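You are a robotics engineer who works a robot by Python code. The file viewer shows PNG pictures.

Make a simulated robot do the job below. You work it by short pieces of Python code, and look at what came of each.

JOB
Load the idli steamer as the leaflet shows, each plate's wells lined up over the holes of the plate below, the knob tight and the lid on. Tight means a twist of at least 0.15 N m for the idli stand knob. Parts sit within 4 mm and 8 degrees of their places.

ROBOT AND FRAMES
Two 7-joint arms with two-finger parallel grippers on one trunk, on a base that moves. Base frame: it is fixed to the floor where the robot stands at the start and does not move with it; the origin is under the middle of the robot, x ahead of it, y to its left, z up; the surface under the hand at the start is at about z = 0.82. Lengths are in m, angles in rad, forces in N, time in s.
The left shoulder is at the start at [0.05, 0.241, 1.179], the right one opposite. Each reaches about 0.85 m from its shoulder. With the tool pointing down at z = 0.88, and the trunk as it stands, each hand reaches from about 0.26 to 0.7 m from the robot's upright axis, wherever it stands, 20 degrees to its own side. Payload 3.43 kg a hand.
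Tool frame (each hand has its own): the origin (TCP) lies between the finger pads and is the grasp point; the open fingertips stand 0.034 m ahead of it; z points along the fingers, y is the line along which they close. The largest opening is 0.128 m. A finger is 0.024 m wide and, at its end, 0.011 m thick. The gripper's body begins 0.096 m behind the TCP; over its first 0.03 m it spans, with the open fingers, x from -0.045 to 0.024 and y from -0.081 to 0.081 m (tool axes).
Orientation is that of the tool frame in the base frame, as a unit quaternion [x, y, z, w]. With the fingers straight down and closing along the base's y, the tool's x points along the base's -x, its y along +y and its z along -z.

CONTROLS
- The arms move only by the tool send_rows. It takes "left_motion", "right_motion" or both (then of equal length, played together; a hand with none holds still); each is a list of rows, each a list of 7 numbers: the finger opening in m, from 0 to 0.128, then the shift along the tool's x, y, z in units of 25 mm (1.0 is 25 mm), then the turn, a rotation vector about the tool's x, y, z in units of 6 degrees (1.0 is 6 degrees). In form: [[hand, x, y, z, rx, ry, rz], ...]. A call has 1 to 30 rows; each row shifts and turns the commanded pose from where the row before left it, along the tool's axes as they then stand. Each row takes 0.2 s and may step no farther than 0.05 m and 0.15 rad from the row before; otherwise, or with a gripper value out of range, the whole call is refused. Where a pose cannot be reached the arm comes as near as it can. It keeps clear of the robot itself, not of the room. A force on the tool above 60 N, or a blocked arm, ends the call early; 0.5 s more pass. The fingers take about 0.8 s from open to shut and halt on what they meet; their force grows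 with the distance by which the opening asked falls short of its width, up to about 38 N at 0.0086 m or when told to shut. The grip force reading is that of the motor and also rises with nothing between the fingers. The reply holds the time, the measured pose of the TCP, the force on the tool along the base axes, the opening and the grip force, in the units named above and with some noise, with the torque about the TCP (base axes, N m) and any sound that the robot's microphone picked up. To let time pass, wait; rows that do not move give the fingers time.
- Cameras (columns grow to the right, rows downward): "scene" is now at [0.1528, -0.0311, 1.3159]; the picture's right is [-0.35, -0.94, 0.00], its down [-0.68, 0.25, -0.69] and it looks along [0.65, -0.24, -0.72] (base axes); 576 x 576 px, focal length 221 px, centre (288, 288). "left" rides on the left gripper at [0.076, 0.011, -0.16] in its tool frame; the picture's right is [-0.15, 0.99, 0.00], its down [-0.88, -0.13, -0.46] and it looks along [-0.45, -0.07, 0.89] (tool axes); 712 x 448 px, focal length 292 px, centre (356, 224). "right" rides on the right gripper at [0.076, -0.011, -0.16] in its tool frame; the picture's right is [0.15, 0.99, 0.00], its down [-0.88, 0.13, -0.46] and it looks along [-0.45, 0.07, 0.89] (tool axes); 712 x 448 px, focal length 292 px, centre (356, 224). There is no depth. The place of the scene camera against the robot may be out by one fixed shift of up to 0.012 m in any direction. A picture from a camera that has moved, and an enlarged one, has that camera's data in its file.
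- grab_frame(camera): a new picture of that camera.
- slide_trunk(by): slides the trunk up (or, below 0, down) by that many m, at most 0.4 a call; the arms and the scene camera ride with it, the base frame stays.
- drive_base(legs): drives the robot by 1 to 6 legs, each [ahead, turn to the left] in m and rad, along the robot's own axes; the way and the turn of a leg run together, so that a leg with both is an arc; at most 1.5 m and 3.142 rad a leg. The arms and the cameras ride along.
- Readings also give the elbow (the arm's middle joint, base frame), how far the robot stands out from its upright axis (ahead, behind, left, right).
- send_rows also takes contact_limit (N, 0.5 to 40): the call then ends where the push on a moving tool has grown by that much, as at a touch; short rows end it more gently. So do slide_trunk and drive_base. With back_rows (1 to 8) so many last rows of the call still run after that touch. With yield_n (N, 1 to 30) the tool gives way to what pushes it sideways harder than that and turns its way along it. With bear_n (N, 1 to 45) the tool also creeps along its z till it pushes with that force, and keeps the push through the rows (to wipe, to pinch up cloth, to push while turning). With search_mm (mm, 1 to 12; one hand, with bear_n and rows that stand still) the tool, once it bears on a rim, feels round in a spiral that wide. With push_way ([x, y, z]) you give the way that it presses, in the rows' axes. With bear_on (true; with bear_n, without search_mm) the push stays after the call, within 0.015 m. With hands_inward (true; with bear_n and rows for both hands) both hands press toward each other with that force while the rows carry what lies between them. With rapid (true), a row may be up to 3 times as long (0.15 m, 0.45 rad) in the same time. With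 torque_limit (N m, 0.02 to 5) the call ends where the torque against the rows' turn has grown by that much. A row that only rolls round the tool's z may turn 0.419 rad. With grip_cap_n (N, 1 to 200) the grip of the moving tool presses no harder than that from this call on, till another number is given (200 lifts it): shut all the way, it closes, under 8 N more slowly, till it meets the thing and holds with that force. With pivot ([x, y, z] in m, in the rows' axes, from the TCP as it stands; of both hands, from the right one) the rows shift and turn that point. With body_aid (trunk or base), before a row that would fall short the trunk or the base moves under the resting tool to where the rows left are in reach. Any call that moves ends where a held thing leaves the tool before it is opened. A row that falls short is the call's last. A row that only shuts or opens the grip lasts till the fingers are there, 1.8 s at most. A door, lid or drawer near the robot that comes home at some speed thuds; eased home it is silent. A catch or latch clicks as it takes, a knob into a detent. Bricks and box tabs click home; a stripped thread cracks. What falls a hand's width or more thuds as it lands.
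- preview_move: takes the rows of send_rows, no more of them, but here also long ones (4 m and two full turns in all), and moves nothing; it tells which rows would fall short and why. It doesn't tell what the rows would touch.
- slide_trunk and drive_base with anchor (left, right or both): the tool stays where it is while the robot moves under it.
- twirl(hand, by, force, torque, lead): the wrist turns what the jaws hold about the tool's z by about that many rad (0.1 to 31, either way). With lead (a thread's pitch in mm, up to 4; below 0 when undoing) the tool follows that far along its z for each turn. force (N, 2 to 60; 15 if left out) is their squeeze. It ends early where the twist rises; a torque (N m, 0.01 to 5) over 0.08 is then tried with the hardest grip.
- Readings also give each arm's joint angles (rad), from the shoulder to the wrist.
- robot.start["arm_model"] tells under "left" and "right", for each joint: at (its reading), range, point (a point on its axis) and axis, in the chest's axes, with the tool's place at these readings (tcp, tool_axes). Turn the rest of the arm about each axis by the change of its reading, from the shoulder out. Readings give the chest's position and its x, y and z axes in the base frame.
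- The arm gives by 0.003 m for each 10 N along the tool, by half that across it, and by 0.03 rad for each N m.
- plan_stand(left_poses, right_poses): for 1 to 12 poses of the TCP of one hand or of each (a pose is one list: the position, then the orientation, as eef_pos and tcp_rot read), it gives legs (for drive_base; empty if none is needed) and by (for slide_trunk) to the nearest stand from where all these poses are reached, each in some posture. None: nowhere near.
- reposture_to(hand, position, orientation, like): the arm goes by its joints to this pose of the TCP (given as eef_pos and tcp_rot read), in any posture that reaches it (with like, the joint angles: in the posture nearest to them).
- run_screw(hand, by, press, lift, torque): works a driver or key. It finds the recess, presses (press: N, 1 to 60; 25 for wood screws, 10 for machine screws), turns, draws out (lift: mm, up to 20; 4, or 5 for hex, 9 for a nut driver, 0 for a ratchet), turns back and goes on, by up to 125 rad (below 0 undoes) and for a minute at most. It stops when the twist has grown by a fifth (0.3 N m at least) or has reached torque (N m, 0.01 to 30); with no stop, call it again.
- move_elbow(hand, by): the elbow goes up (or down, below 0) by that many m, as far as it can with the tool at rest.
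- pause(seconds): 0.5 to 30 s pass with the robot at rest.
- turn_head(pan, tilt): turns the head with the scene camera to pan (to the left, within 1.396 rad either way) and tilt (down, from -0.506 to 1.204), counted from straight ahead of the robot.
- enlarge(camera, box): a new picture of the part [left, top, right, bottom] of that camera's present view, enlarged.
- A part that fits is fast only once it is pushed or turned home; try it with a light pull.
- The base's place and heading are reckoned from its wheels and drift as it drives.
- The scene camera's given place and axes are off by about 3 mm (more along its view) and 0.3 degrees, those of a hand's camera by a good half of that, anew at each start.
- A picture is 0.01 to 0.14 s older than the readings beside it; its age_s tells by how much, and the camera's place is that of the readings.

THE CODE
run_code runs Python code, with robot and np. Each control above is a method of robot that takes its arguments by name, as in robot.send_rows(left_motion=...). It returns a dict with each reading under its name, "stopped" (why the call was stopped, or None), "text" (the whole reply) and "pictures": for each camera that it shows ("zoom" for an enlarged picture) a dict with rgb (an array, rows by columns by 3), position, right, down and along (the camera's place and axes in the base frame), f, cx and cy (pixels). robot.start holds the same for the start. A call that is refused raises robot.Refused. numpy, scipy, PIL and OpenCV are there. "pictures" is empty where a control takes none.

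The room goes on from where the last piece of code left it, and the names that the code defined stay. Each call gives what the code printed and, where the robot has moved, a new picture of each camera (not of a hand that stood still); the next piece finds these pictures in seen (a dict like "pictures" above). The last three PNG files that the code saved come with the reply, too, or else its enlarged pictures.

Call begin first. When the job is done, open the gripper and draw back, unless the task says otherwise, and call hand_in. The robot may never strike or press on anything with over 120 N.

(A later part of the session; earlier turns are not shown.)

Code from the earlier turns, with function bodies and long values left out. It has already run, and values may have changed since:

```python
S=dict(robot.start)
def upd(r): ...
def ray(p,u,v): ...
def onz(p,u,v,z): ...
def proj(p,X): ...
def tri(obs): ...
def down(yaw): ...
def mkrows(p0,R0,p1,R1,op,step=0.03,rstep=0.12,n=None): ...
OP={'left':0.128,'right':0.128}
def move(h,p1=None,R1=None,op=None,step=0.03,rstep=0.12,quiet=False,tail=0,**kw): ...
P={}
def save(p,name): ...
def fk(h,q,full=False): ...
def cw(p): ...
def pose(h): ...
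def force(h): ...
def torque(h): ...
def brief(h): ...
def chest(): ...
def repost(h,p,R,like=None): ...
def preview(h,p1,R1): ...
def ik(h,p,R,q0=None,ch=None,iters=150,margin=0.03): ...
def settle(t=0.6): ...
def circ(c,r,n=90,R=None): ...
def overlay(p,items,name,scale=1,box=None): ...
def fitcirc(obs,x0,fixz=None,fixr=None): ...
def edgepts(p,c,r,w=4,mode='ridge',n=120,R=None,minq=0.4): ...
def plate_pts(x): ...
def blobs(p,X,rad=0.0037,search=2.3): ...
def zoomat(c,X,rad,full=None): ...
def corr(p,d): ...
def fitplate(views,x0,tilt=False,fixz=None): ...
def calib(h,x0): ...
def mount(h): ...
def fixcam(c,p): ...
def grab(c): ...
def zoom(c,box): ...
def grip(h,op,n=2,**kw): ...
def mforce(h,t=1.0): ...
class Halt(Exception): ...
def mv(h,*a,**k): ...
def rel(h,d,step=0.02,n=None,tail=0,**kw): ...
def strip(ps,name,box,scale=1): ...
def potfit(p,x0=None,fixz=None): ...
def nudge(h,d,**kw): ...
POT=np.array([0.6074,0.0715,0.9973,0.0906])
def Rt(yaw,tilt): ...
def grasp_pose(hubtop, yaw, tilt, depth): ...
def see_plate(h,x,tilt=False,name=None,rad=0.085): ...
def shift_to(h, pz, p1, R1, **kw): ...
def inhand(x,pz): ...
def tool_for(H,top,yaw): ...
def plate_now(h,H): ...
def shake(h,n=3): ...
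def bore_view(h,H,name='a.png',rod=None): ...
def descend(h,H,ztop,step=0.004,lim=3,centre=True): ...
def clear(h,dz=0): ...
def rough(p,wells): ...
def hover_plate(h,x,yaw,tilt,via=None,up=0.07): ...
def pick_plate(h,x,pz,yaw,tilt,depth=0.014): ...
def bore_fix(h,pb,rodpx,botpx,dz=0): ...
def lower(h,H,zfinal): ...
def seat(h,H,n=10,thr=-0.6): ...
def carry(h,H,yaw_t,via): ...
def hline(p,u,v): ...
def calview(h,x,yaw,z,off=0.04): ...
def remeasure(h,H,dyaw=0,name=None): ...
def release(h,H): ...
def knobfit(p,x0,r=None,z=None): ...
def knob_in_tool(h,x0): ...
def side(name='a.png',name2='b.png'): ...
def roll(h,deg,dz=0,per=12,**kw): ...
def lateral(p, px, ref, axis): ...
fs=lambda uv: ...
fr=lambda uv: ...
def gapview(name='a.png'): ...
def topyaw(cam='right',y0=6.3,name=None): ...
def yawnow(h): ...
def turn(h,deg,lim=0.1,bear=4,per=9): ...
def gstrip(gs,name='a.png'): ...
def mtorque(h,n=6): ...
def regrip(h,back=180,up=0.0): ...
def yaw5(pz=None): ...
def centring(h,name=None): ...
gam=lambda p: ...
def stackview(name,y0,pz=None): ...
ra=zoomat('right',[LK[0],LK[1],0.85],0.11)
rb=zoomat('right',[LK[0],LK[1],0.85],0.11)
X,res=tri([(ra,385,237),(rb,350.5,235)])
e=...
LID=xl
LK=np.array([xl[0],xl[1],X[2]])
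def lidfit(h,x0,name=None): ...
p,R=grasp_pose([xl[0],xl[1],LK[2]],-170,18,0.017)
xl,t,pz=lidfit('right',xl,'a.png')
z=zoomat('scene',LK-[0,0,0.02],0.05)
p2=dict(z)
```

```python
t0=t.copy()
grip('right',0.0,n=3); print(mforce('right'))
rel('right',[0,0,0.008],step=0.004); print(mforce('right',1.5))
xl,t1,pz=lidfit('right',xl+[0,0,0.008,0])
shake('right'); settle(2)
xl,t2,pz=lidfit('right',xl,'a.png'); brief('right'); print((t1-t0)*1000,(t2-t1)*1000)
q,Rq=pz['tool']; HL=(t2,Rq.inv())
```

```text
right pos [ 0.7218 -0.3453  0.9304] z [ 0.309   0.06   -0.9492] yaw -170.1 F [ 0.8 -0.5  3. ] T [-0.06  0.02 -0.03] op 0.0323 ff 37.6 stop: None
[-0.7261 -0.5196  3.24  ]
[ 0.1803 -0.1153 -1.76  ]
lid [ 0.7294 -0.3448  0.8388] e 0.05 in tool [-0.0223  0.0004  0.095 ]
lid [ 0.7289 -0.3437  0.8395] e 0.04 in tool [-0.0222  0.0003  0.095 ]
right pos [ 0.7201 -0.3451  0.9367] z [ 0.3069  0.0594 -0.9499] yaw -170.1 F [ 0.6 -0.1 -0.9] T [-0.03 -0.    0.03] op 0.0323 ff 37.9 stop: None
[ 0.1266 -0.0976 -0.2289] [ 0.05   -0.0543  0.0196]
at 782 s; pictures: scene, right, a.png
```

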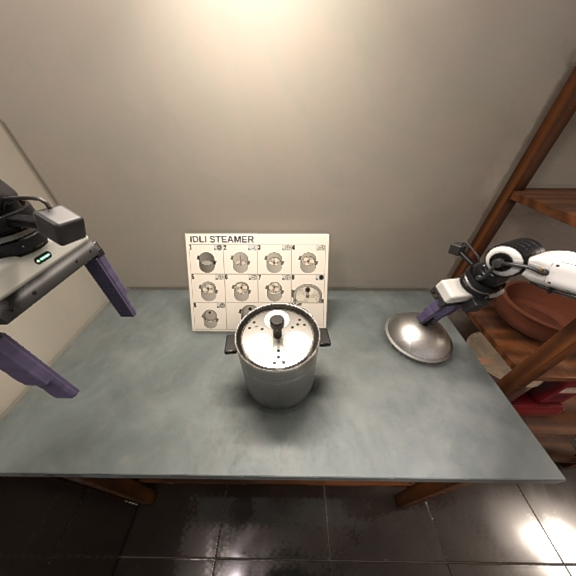

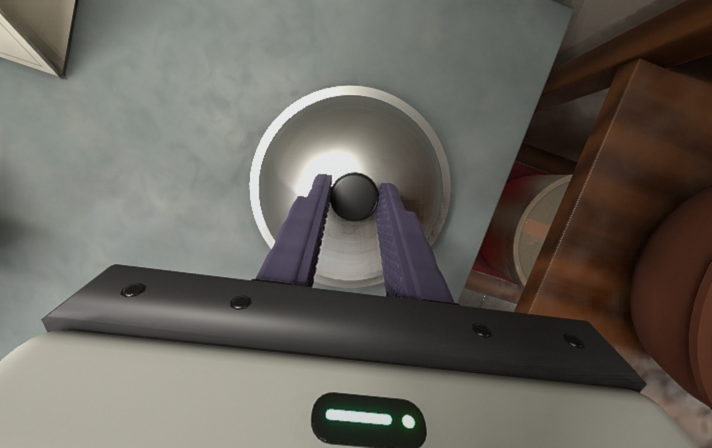

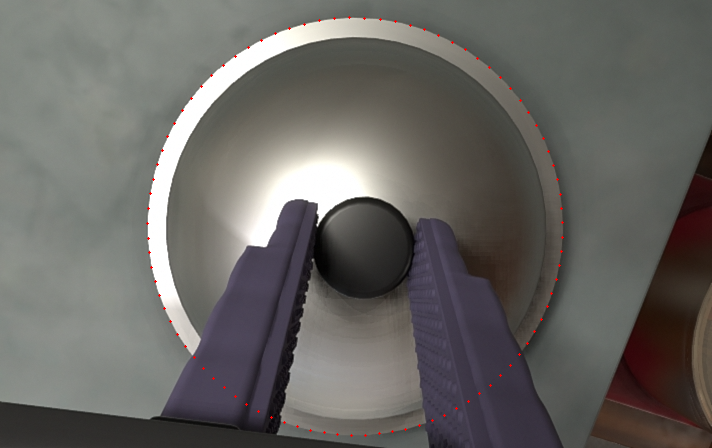

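```python
POT[:2]=[0.6075,0.0711]
print(ik('right',*tool_for(HL,[POT[0],POT[1],1.075],50)))
mv('right',*tool_for(HL,[0.72,-0.335,0.87],0),step=0.012)
mv('right',*tool_for(HL,[0.66,-0.26,0.93],15),step=0.015,rstep=0.05)
mv('right',*tool_for(HL,[0.61,-0.17,1.075],50),step=0.015,rstep=0.05); settle()
p,R=pose('right'); xl,t3,pz=lidfit('right',p+R.apply(HL[0])); print((t3-t2)*1000)
assert np.linalg.norm(t3-t2)<0.002
mv('right',*tool_for(HL,[POT[0],POT[1],1.075],50),step=0.015); settle()
mv('right',*tool_for(HL,[POT[0],POT[1],1.025],50),step=0.006,contact_limit=3); settle(1.0); brief('right')
p,R=pose('right'); xl,t3,pz=lidfit('right',p+R.apply(HL[0])); print((t3-t2)*1000)
print(ik('left',[0.607,0.25,0.99],Rt(90,80)))
mv('left',[0.59,0.32,1.05],Rt(90,45))
mv('left',[0.607,0.26,0.985],Rt(90,80)); settle(); brief('left')
la=zoomat('left',[POT[0],POT[1],1.01],0.10); overlay(la,[(circ(POT[:3],0.0906),'red'),(circ(xl[:3],0.0929),'cyan')],'a.png',2)
```

```text
(array([ 1.9274,  0.3406, -1.5117,  1.5637, -1.297 ,  1.4353,  0.226 ]), np.float64(2.16591610190008e-06), array([ 0.4629, -0.2763,  1.3377]))
lid [ 0.6103 -0.1718  1.0758] e 0.06 in tool [-0.0224  0.0004  0.0951]
[-0.1249  0.041   0.0222]
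right pos [0.6036 0.0657 1.1207] z [ 0.1532  0.2698 -0.9507] yaw -120.2 F [-1.1  0.2 -1.4] T [-0.02  0.03 -0.03] op 0.0323 ff 38.2 stop: None
lid [0.608  0.0725 1.0235] e 0.04 in tool [-0.0222  0.0005  0.095 ]
[ 0.0145  0.1809 -0.0058]
(array([ 1.0266,  1.0146, -1.393 ,  1.2978, -0.2723,  1.2454, -1.886 ]), np.float64(8.48741284195077e-06), array([0.3327, 0.5424, 1.1382]))
left pos [0.6066 0.2604 0.9845] z [ 0.0032 -0.9838 -0.1792] yaw 90.2 F [ 0.3 -0.8 -0.4] T [-0.03 -0.02  0.  ] op 0.1279 ff 0.0 stop: None
at 801 s; pictures: scene, right, left, a.png
```

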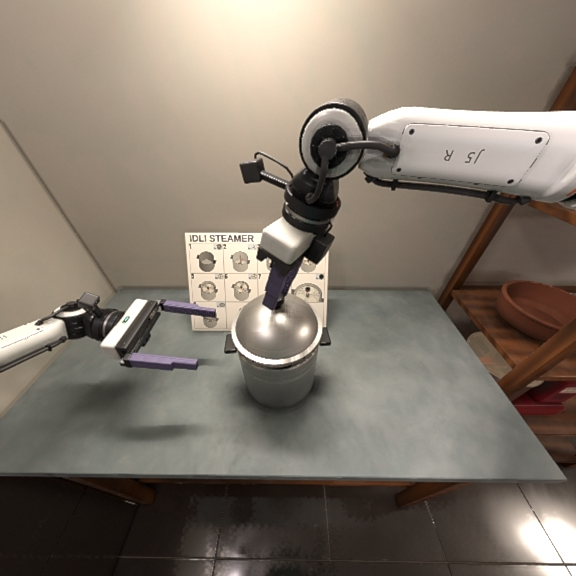

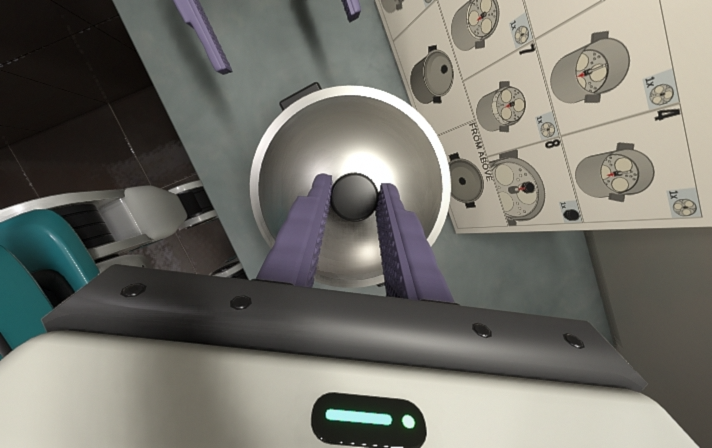

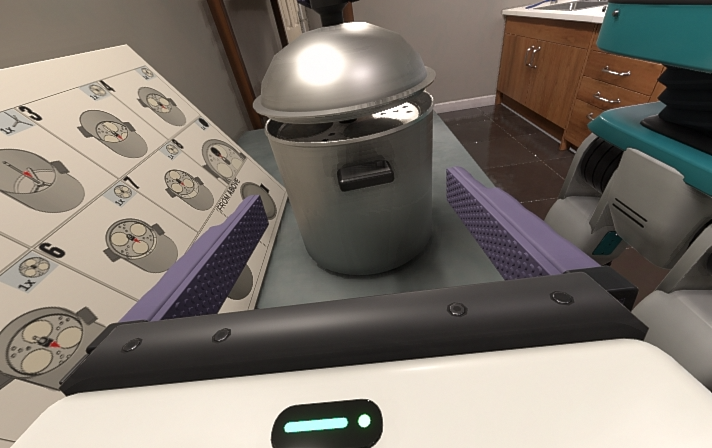

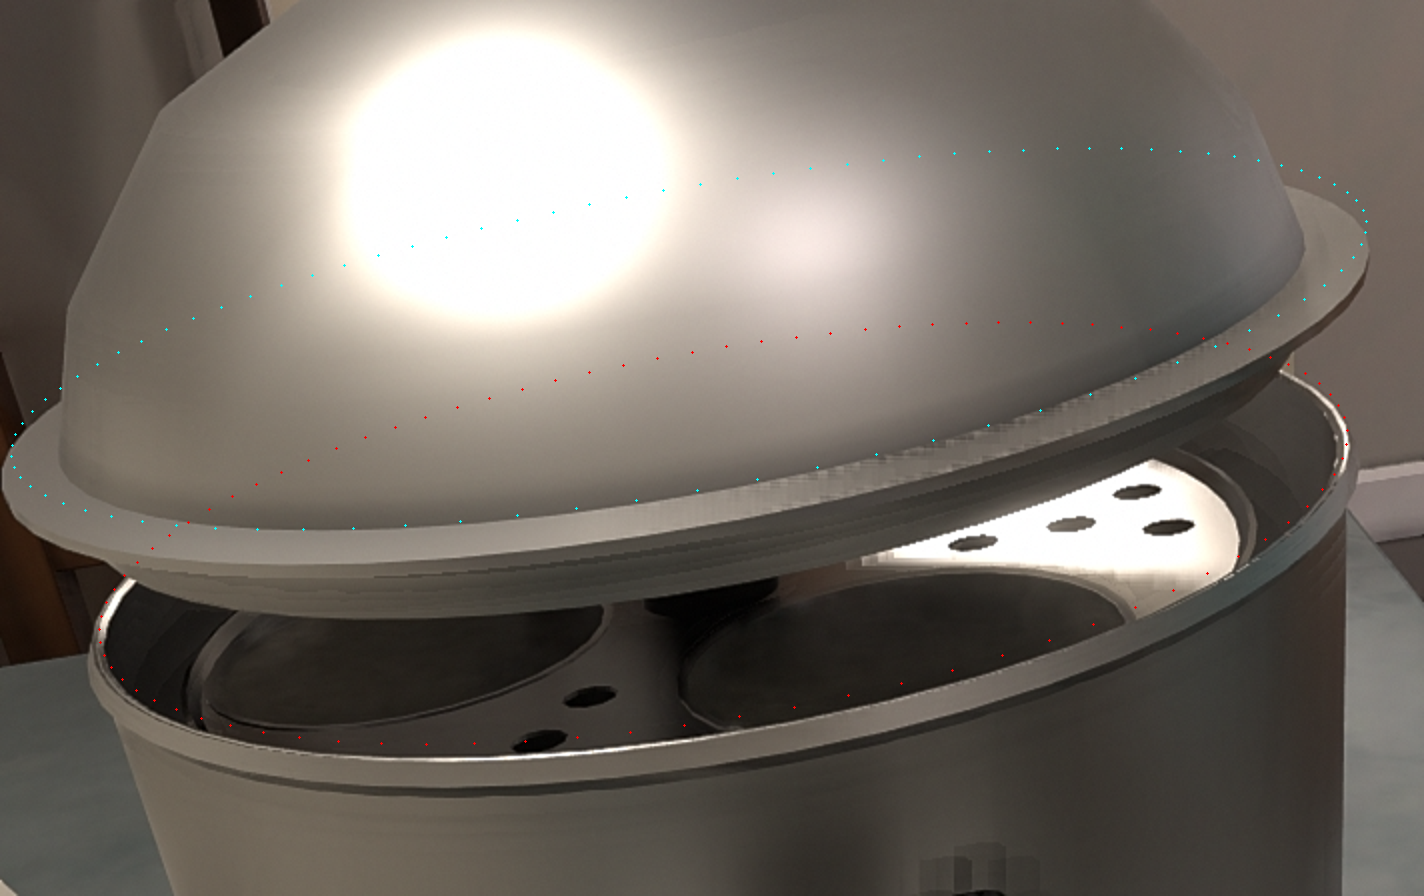

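```python
nudge('right',[-0.0008,-0.001,0]); settle()
def lidz():
    p,R=pose('right'); return p+R.apply(HL[0])
r=move('right',pose('right')[0]+[0,0,1.008-lidz()[2]],step=0.002,contact_limit=3); print(lidz(),mforce('right'))
if not r['stopped']:
    for i in range(16):
        nudge('right',[0,0,-0.001]); f=mforce('right',0.7); print(lidz(),f.round(2))
        if f[2]>0.5 or np.hypot(*f[:2])>3: break
la=zoomat('left',[POT[0],POT[1],1.0],0.105); overlay(la,[],'a.png',2)
```

```text
right pos [0.6037 0.0635 1.1054] z [ 0.1559  0.2692 -0.9504] yaw -120.2 F [-0.6 -0.3 -2.1] T [ 0.03 -0.01  0.02] op 0.0323 ff 37.7 stop: None
[0.6081 0.0706 1.0082] [-0.1598  0.0589 -1.96  ]
[0.6064 0.0719 1.0075] [-0.15  0.13 -1.91]
[0.6079 0.0711 1.0065] [-0.03  0.08 -1.86]
[0.609  0.0709 1.0062] [ 0.12  0.19 -1.78]
[0.6068 0.0709 1.0042] [ 0.22  0.01 -1.83]
[0.608  0.0708 1.0046] [-0.17  0.05 -1.67]
[0.607  0.072  1.0026] [ 0.13 -0.02 -1.63]
[0.6063 0.0711 1.0031] [ 0.2  -0.23 -1.66]
[0.6077 0.072  1.0012] [-0.11 -0.41 -0.37]
[0.6079 0.0707 1.0014] [0.14 1.08 2.38]
at 816 s; pictures: scene, right, a.png
```

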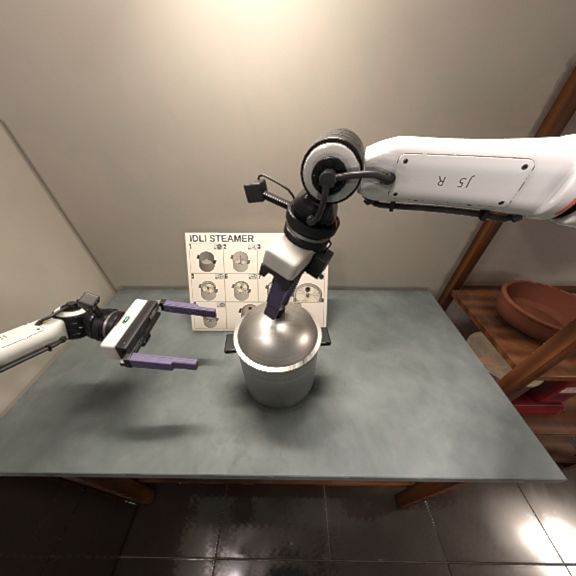

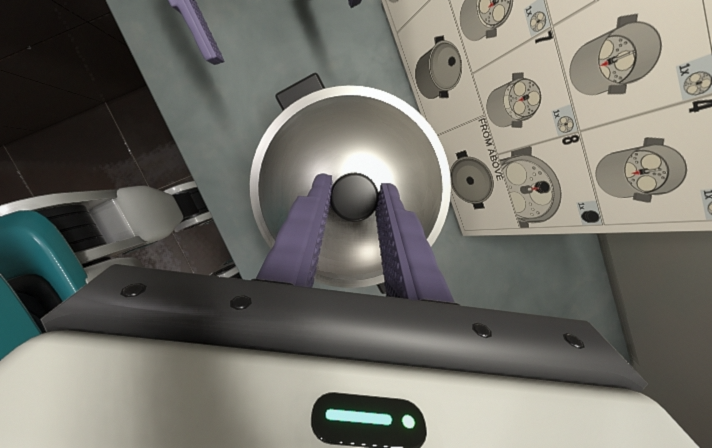

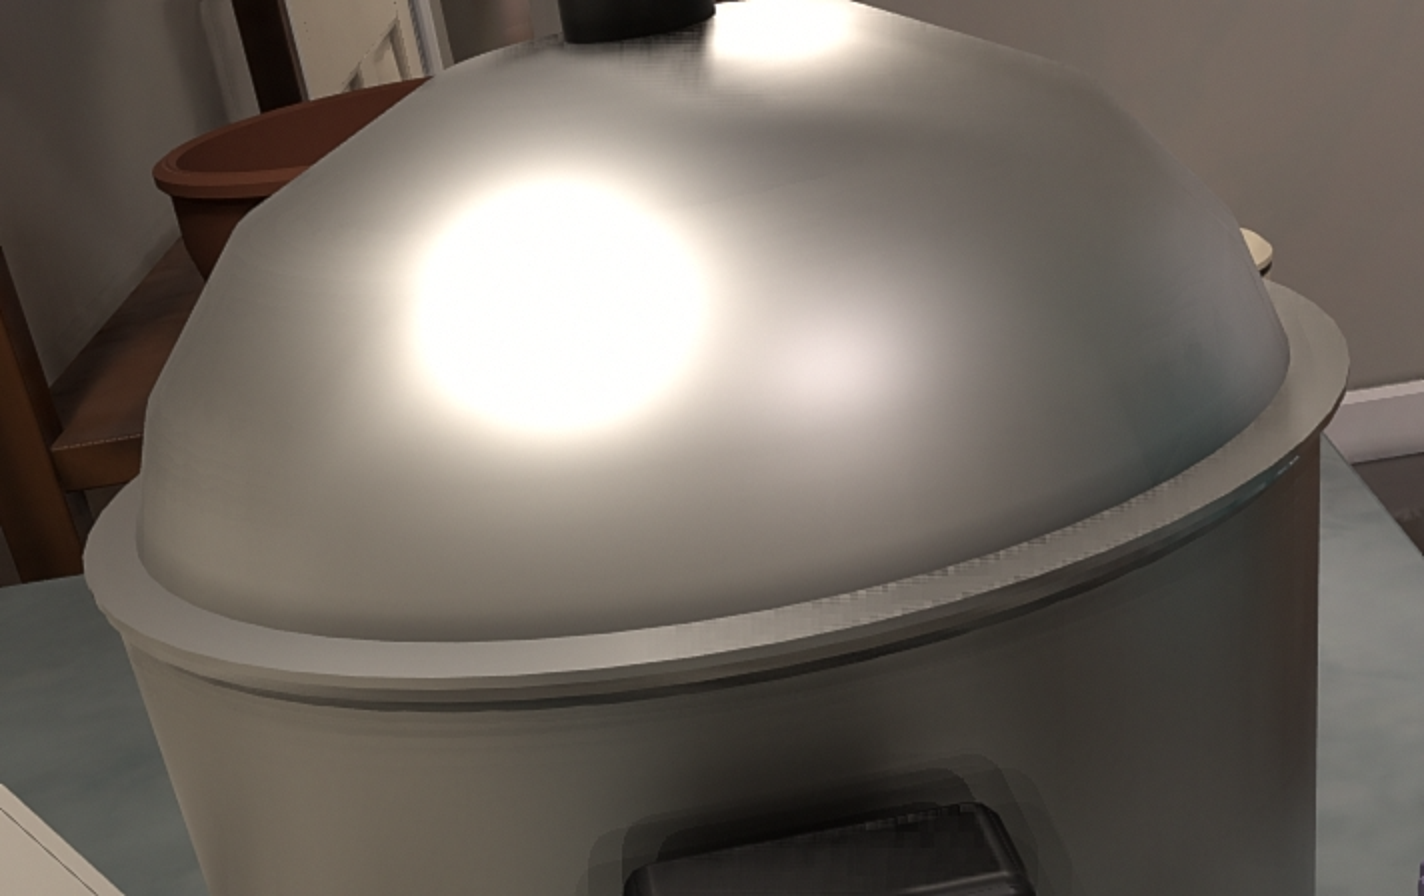

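```python
for i in range(3):
    r=nudge('right',[0,0,-0.0012]); f=mforce('right',0.7); print(lidz(),f.round(2),[l for l in r['text'].split('\n') if 'heard' in l])
nudge('right',[0,0,0.004]); print(mforce('right'),lidz())
grip('right',0.06,n=2)
rel('right',[0,0,0.03],step=0.006,contact_limit=4)
rel('right',[0,0,0.035],step=0.012); grip('right',0.128); settle()
xl,t,pz=lidfit('right',np.array([POT[0],POT[1],1.001,0.0929]),'b.png')
la=zoomat('left',[POT[0],POT[1],1.0],0.105); overlay(la,[],'a.png',2)
```

```text
[0.6079 0.0707 1.0014] [0.33 0.41 4.69] []
[0.6079 0.0707 1.0014] [-1.66 -0.33  6.26] []
[0.6079 0.0707 1.0014] [ 0.03 -0.19  7.52] []
[0.1418 0.2538 0.36  ] [0.6077 0.0705 1.0014]
right pos [0.6037 0.0632 1.0986] z [ 0.1518  0.2709 -0.9505] yaw -120.2 F [-0.7  0.3 -0.7] T [-0.03 -0.01 -0.02] op 0.0602 ff 0.0 stop: None
right pos [0.6035 0.0639 1.1622] z [ 0.1518  0.2709 -0.9505] yaw -120.2 F [ 0.1  0.3 -0.8] T [-0.01  0.01 -0.01] op 0.1273 ff 0.0 stop: None
lid [0.6062 0.0708 1.0015] e 0.04 in tool [-0.0428  0.      0.1555]
at 826 s; pictures: scene, right, b.png, a.png
```

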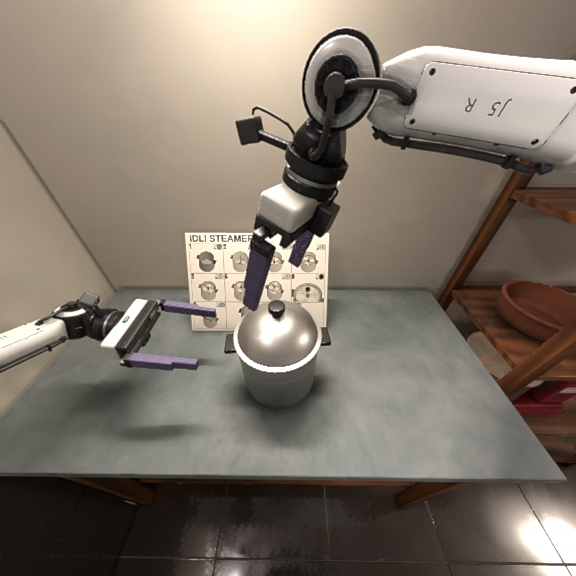

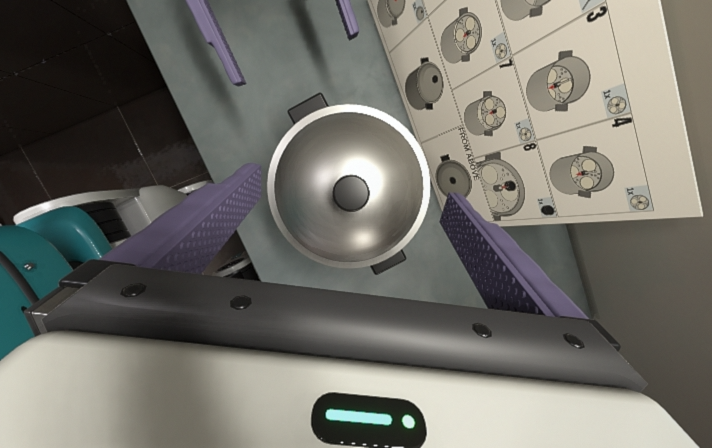

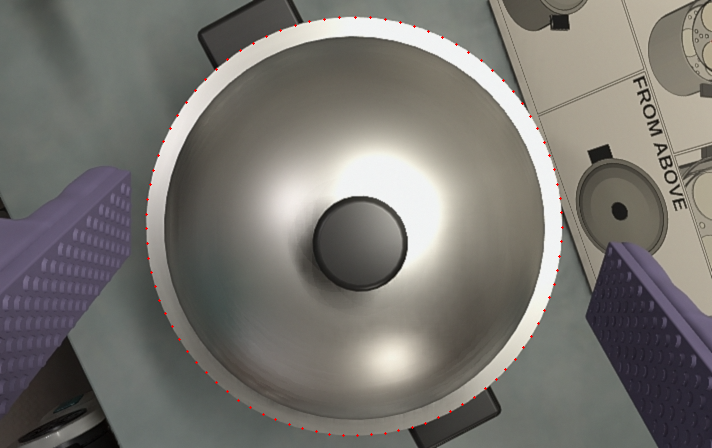

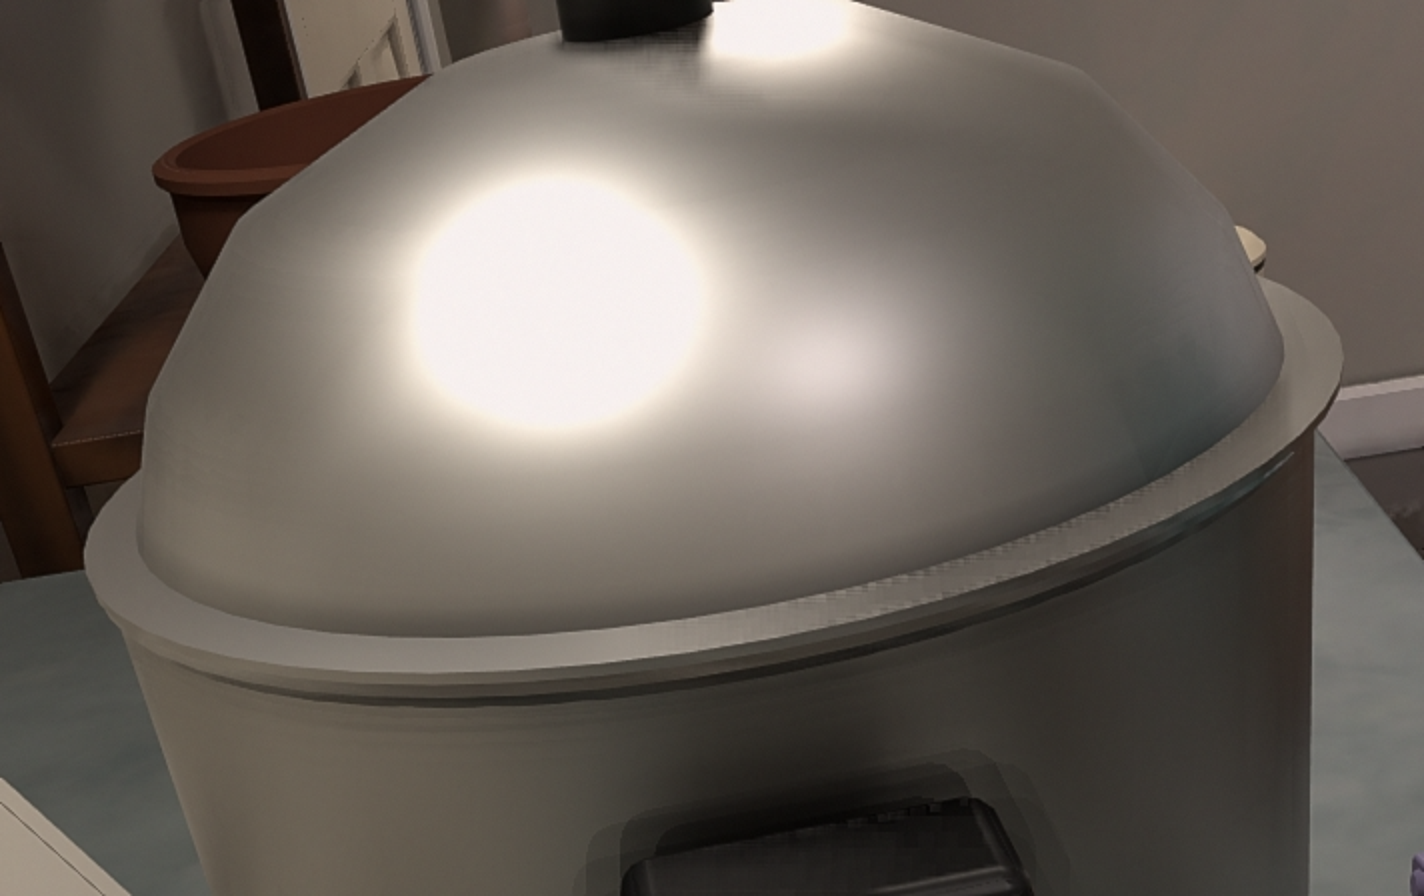

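```python
mv('right',[0.59,-0.12,1.15],Rt(-105,25))
mv('right',[0.59,-0.15,1.06],Rt(-90,55))
mv('right',[0.59,-0.12,0.99],Rt(-95,78)); settle(); brief('right')
ra=zoomat('right',[POT[0],POT[1],1.0],0.11); overlay(ra,[],'a.png',2)
mv('right',[0.54,-0.20,1.07],Rt(-100,40))
mv('right',[0.47,-0.22,1.12],Rt(-100,12))
mv('left',[0.57,0.33,1.06],Rt(90,45))
mv('left',[0.47,0.35,1.12],Rt(90,12)); settle(1.0); brief('left'); brief('right')
z=zoom('scene',[208,270,348,410]); save(z,'b.png')
```

```text
right pos [ 0.5902 -0.1202  0.9897] z [ 0.0865  0.9738 -0.2103] yaw -95.1 F [ 0.8 -0.4  0.5] T [ 0.02 -0.02 -0.04] op 0.1273 ff 0.1 stop: None
left pos [0.4699 0.3492 1.1184] z [-0.0052 -0.2106 -0.9776] yaw 89.5 F [-0.5 -0.1  0. ] T [-0.    0.03  0.  ] op 0.1279 ff 0.1 stop: None
right pos [ 0.4711 -0.2197  1.1223] z [ 0.0321  0.2116 -0.9768] yaw -99.9 F [-0.5 -1.5 -0.5] T [0.01 0.04 0.02] op 0.1273 ff 0.1 stop: None
at 839 s; pictures: scene, right, left, a.png, b.png
```

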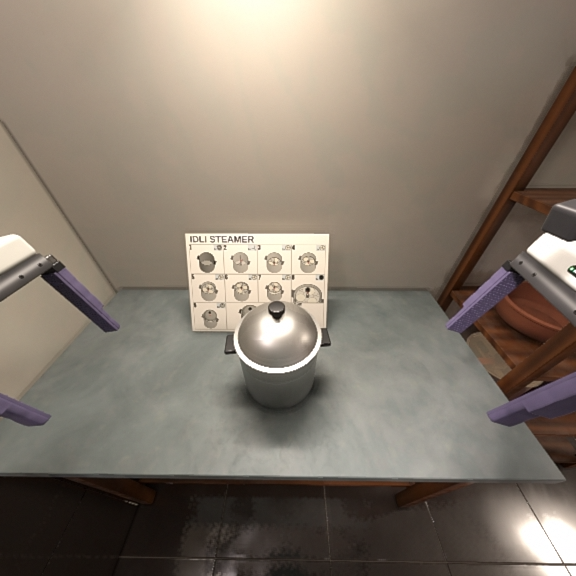

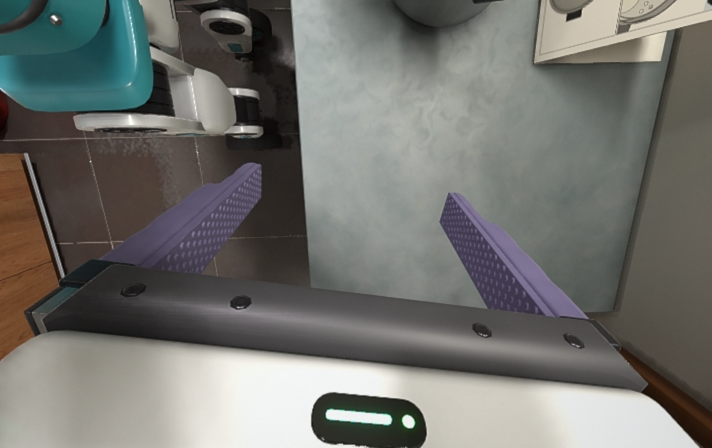

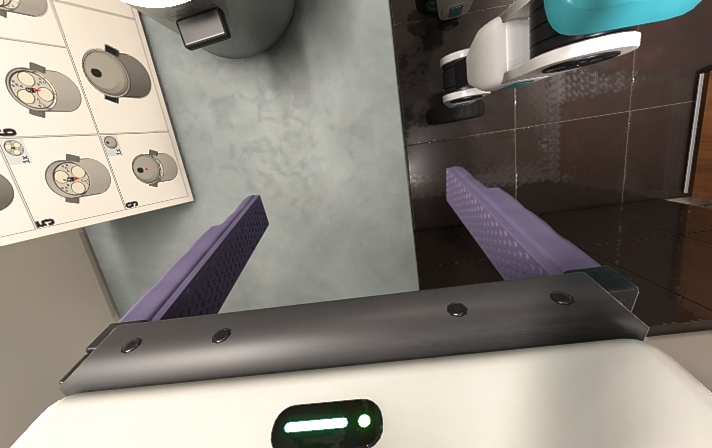

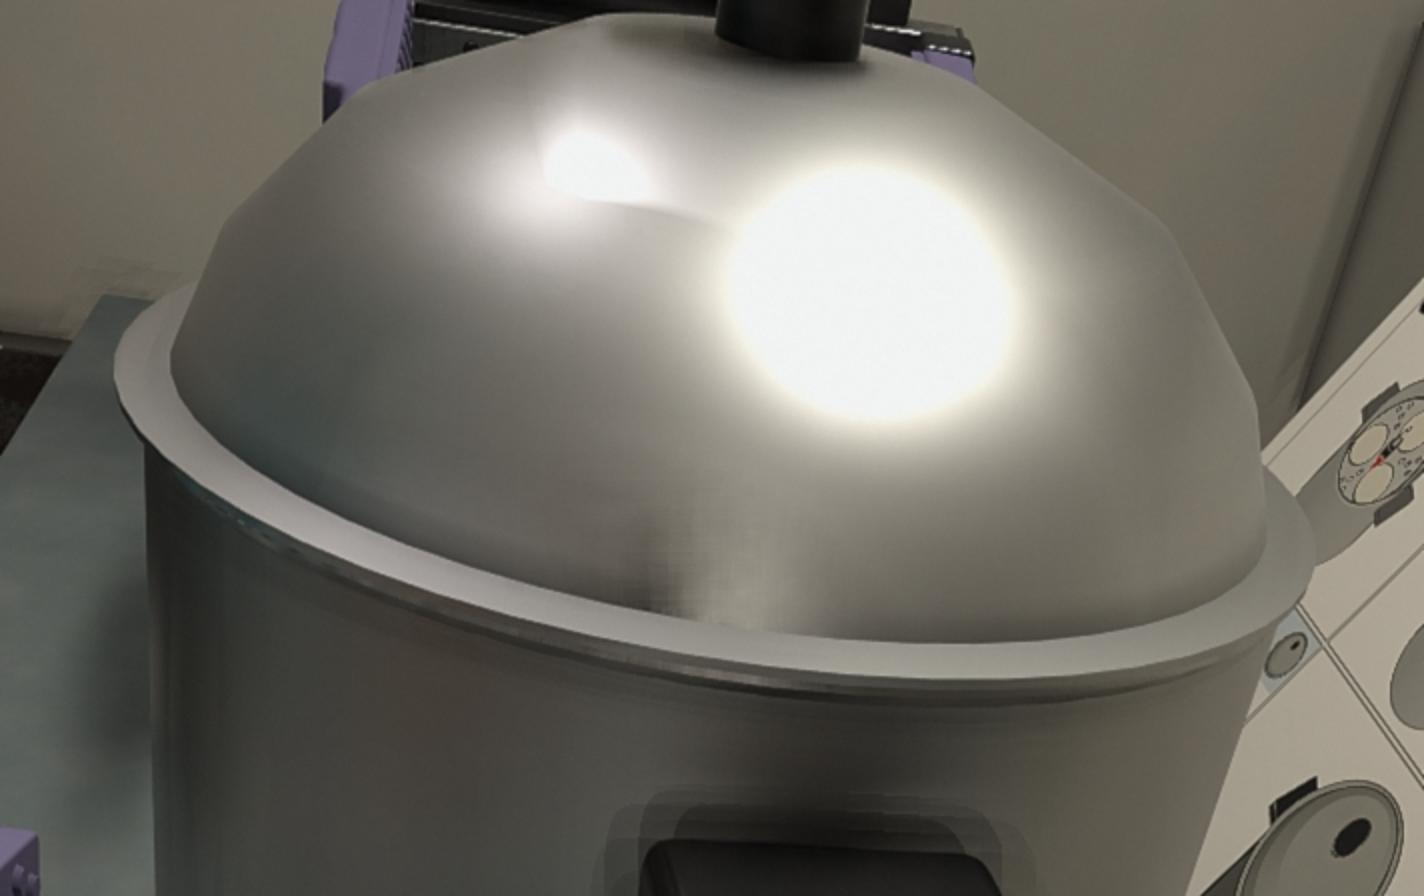

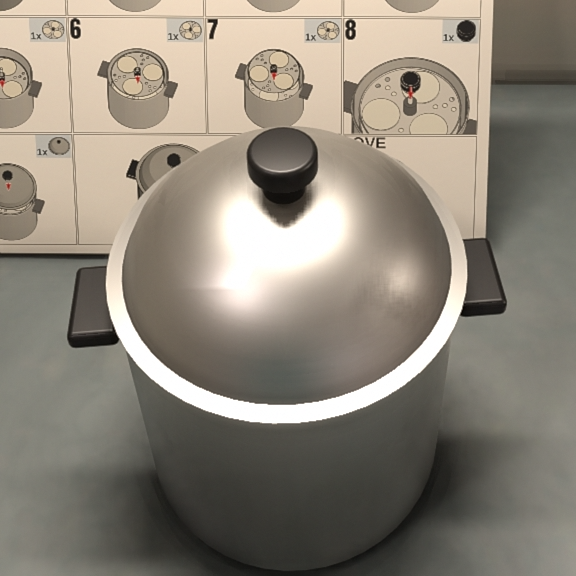

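Request:
hand_in()

```text
Handed in.
```

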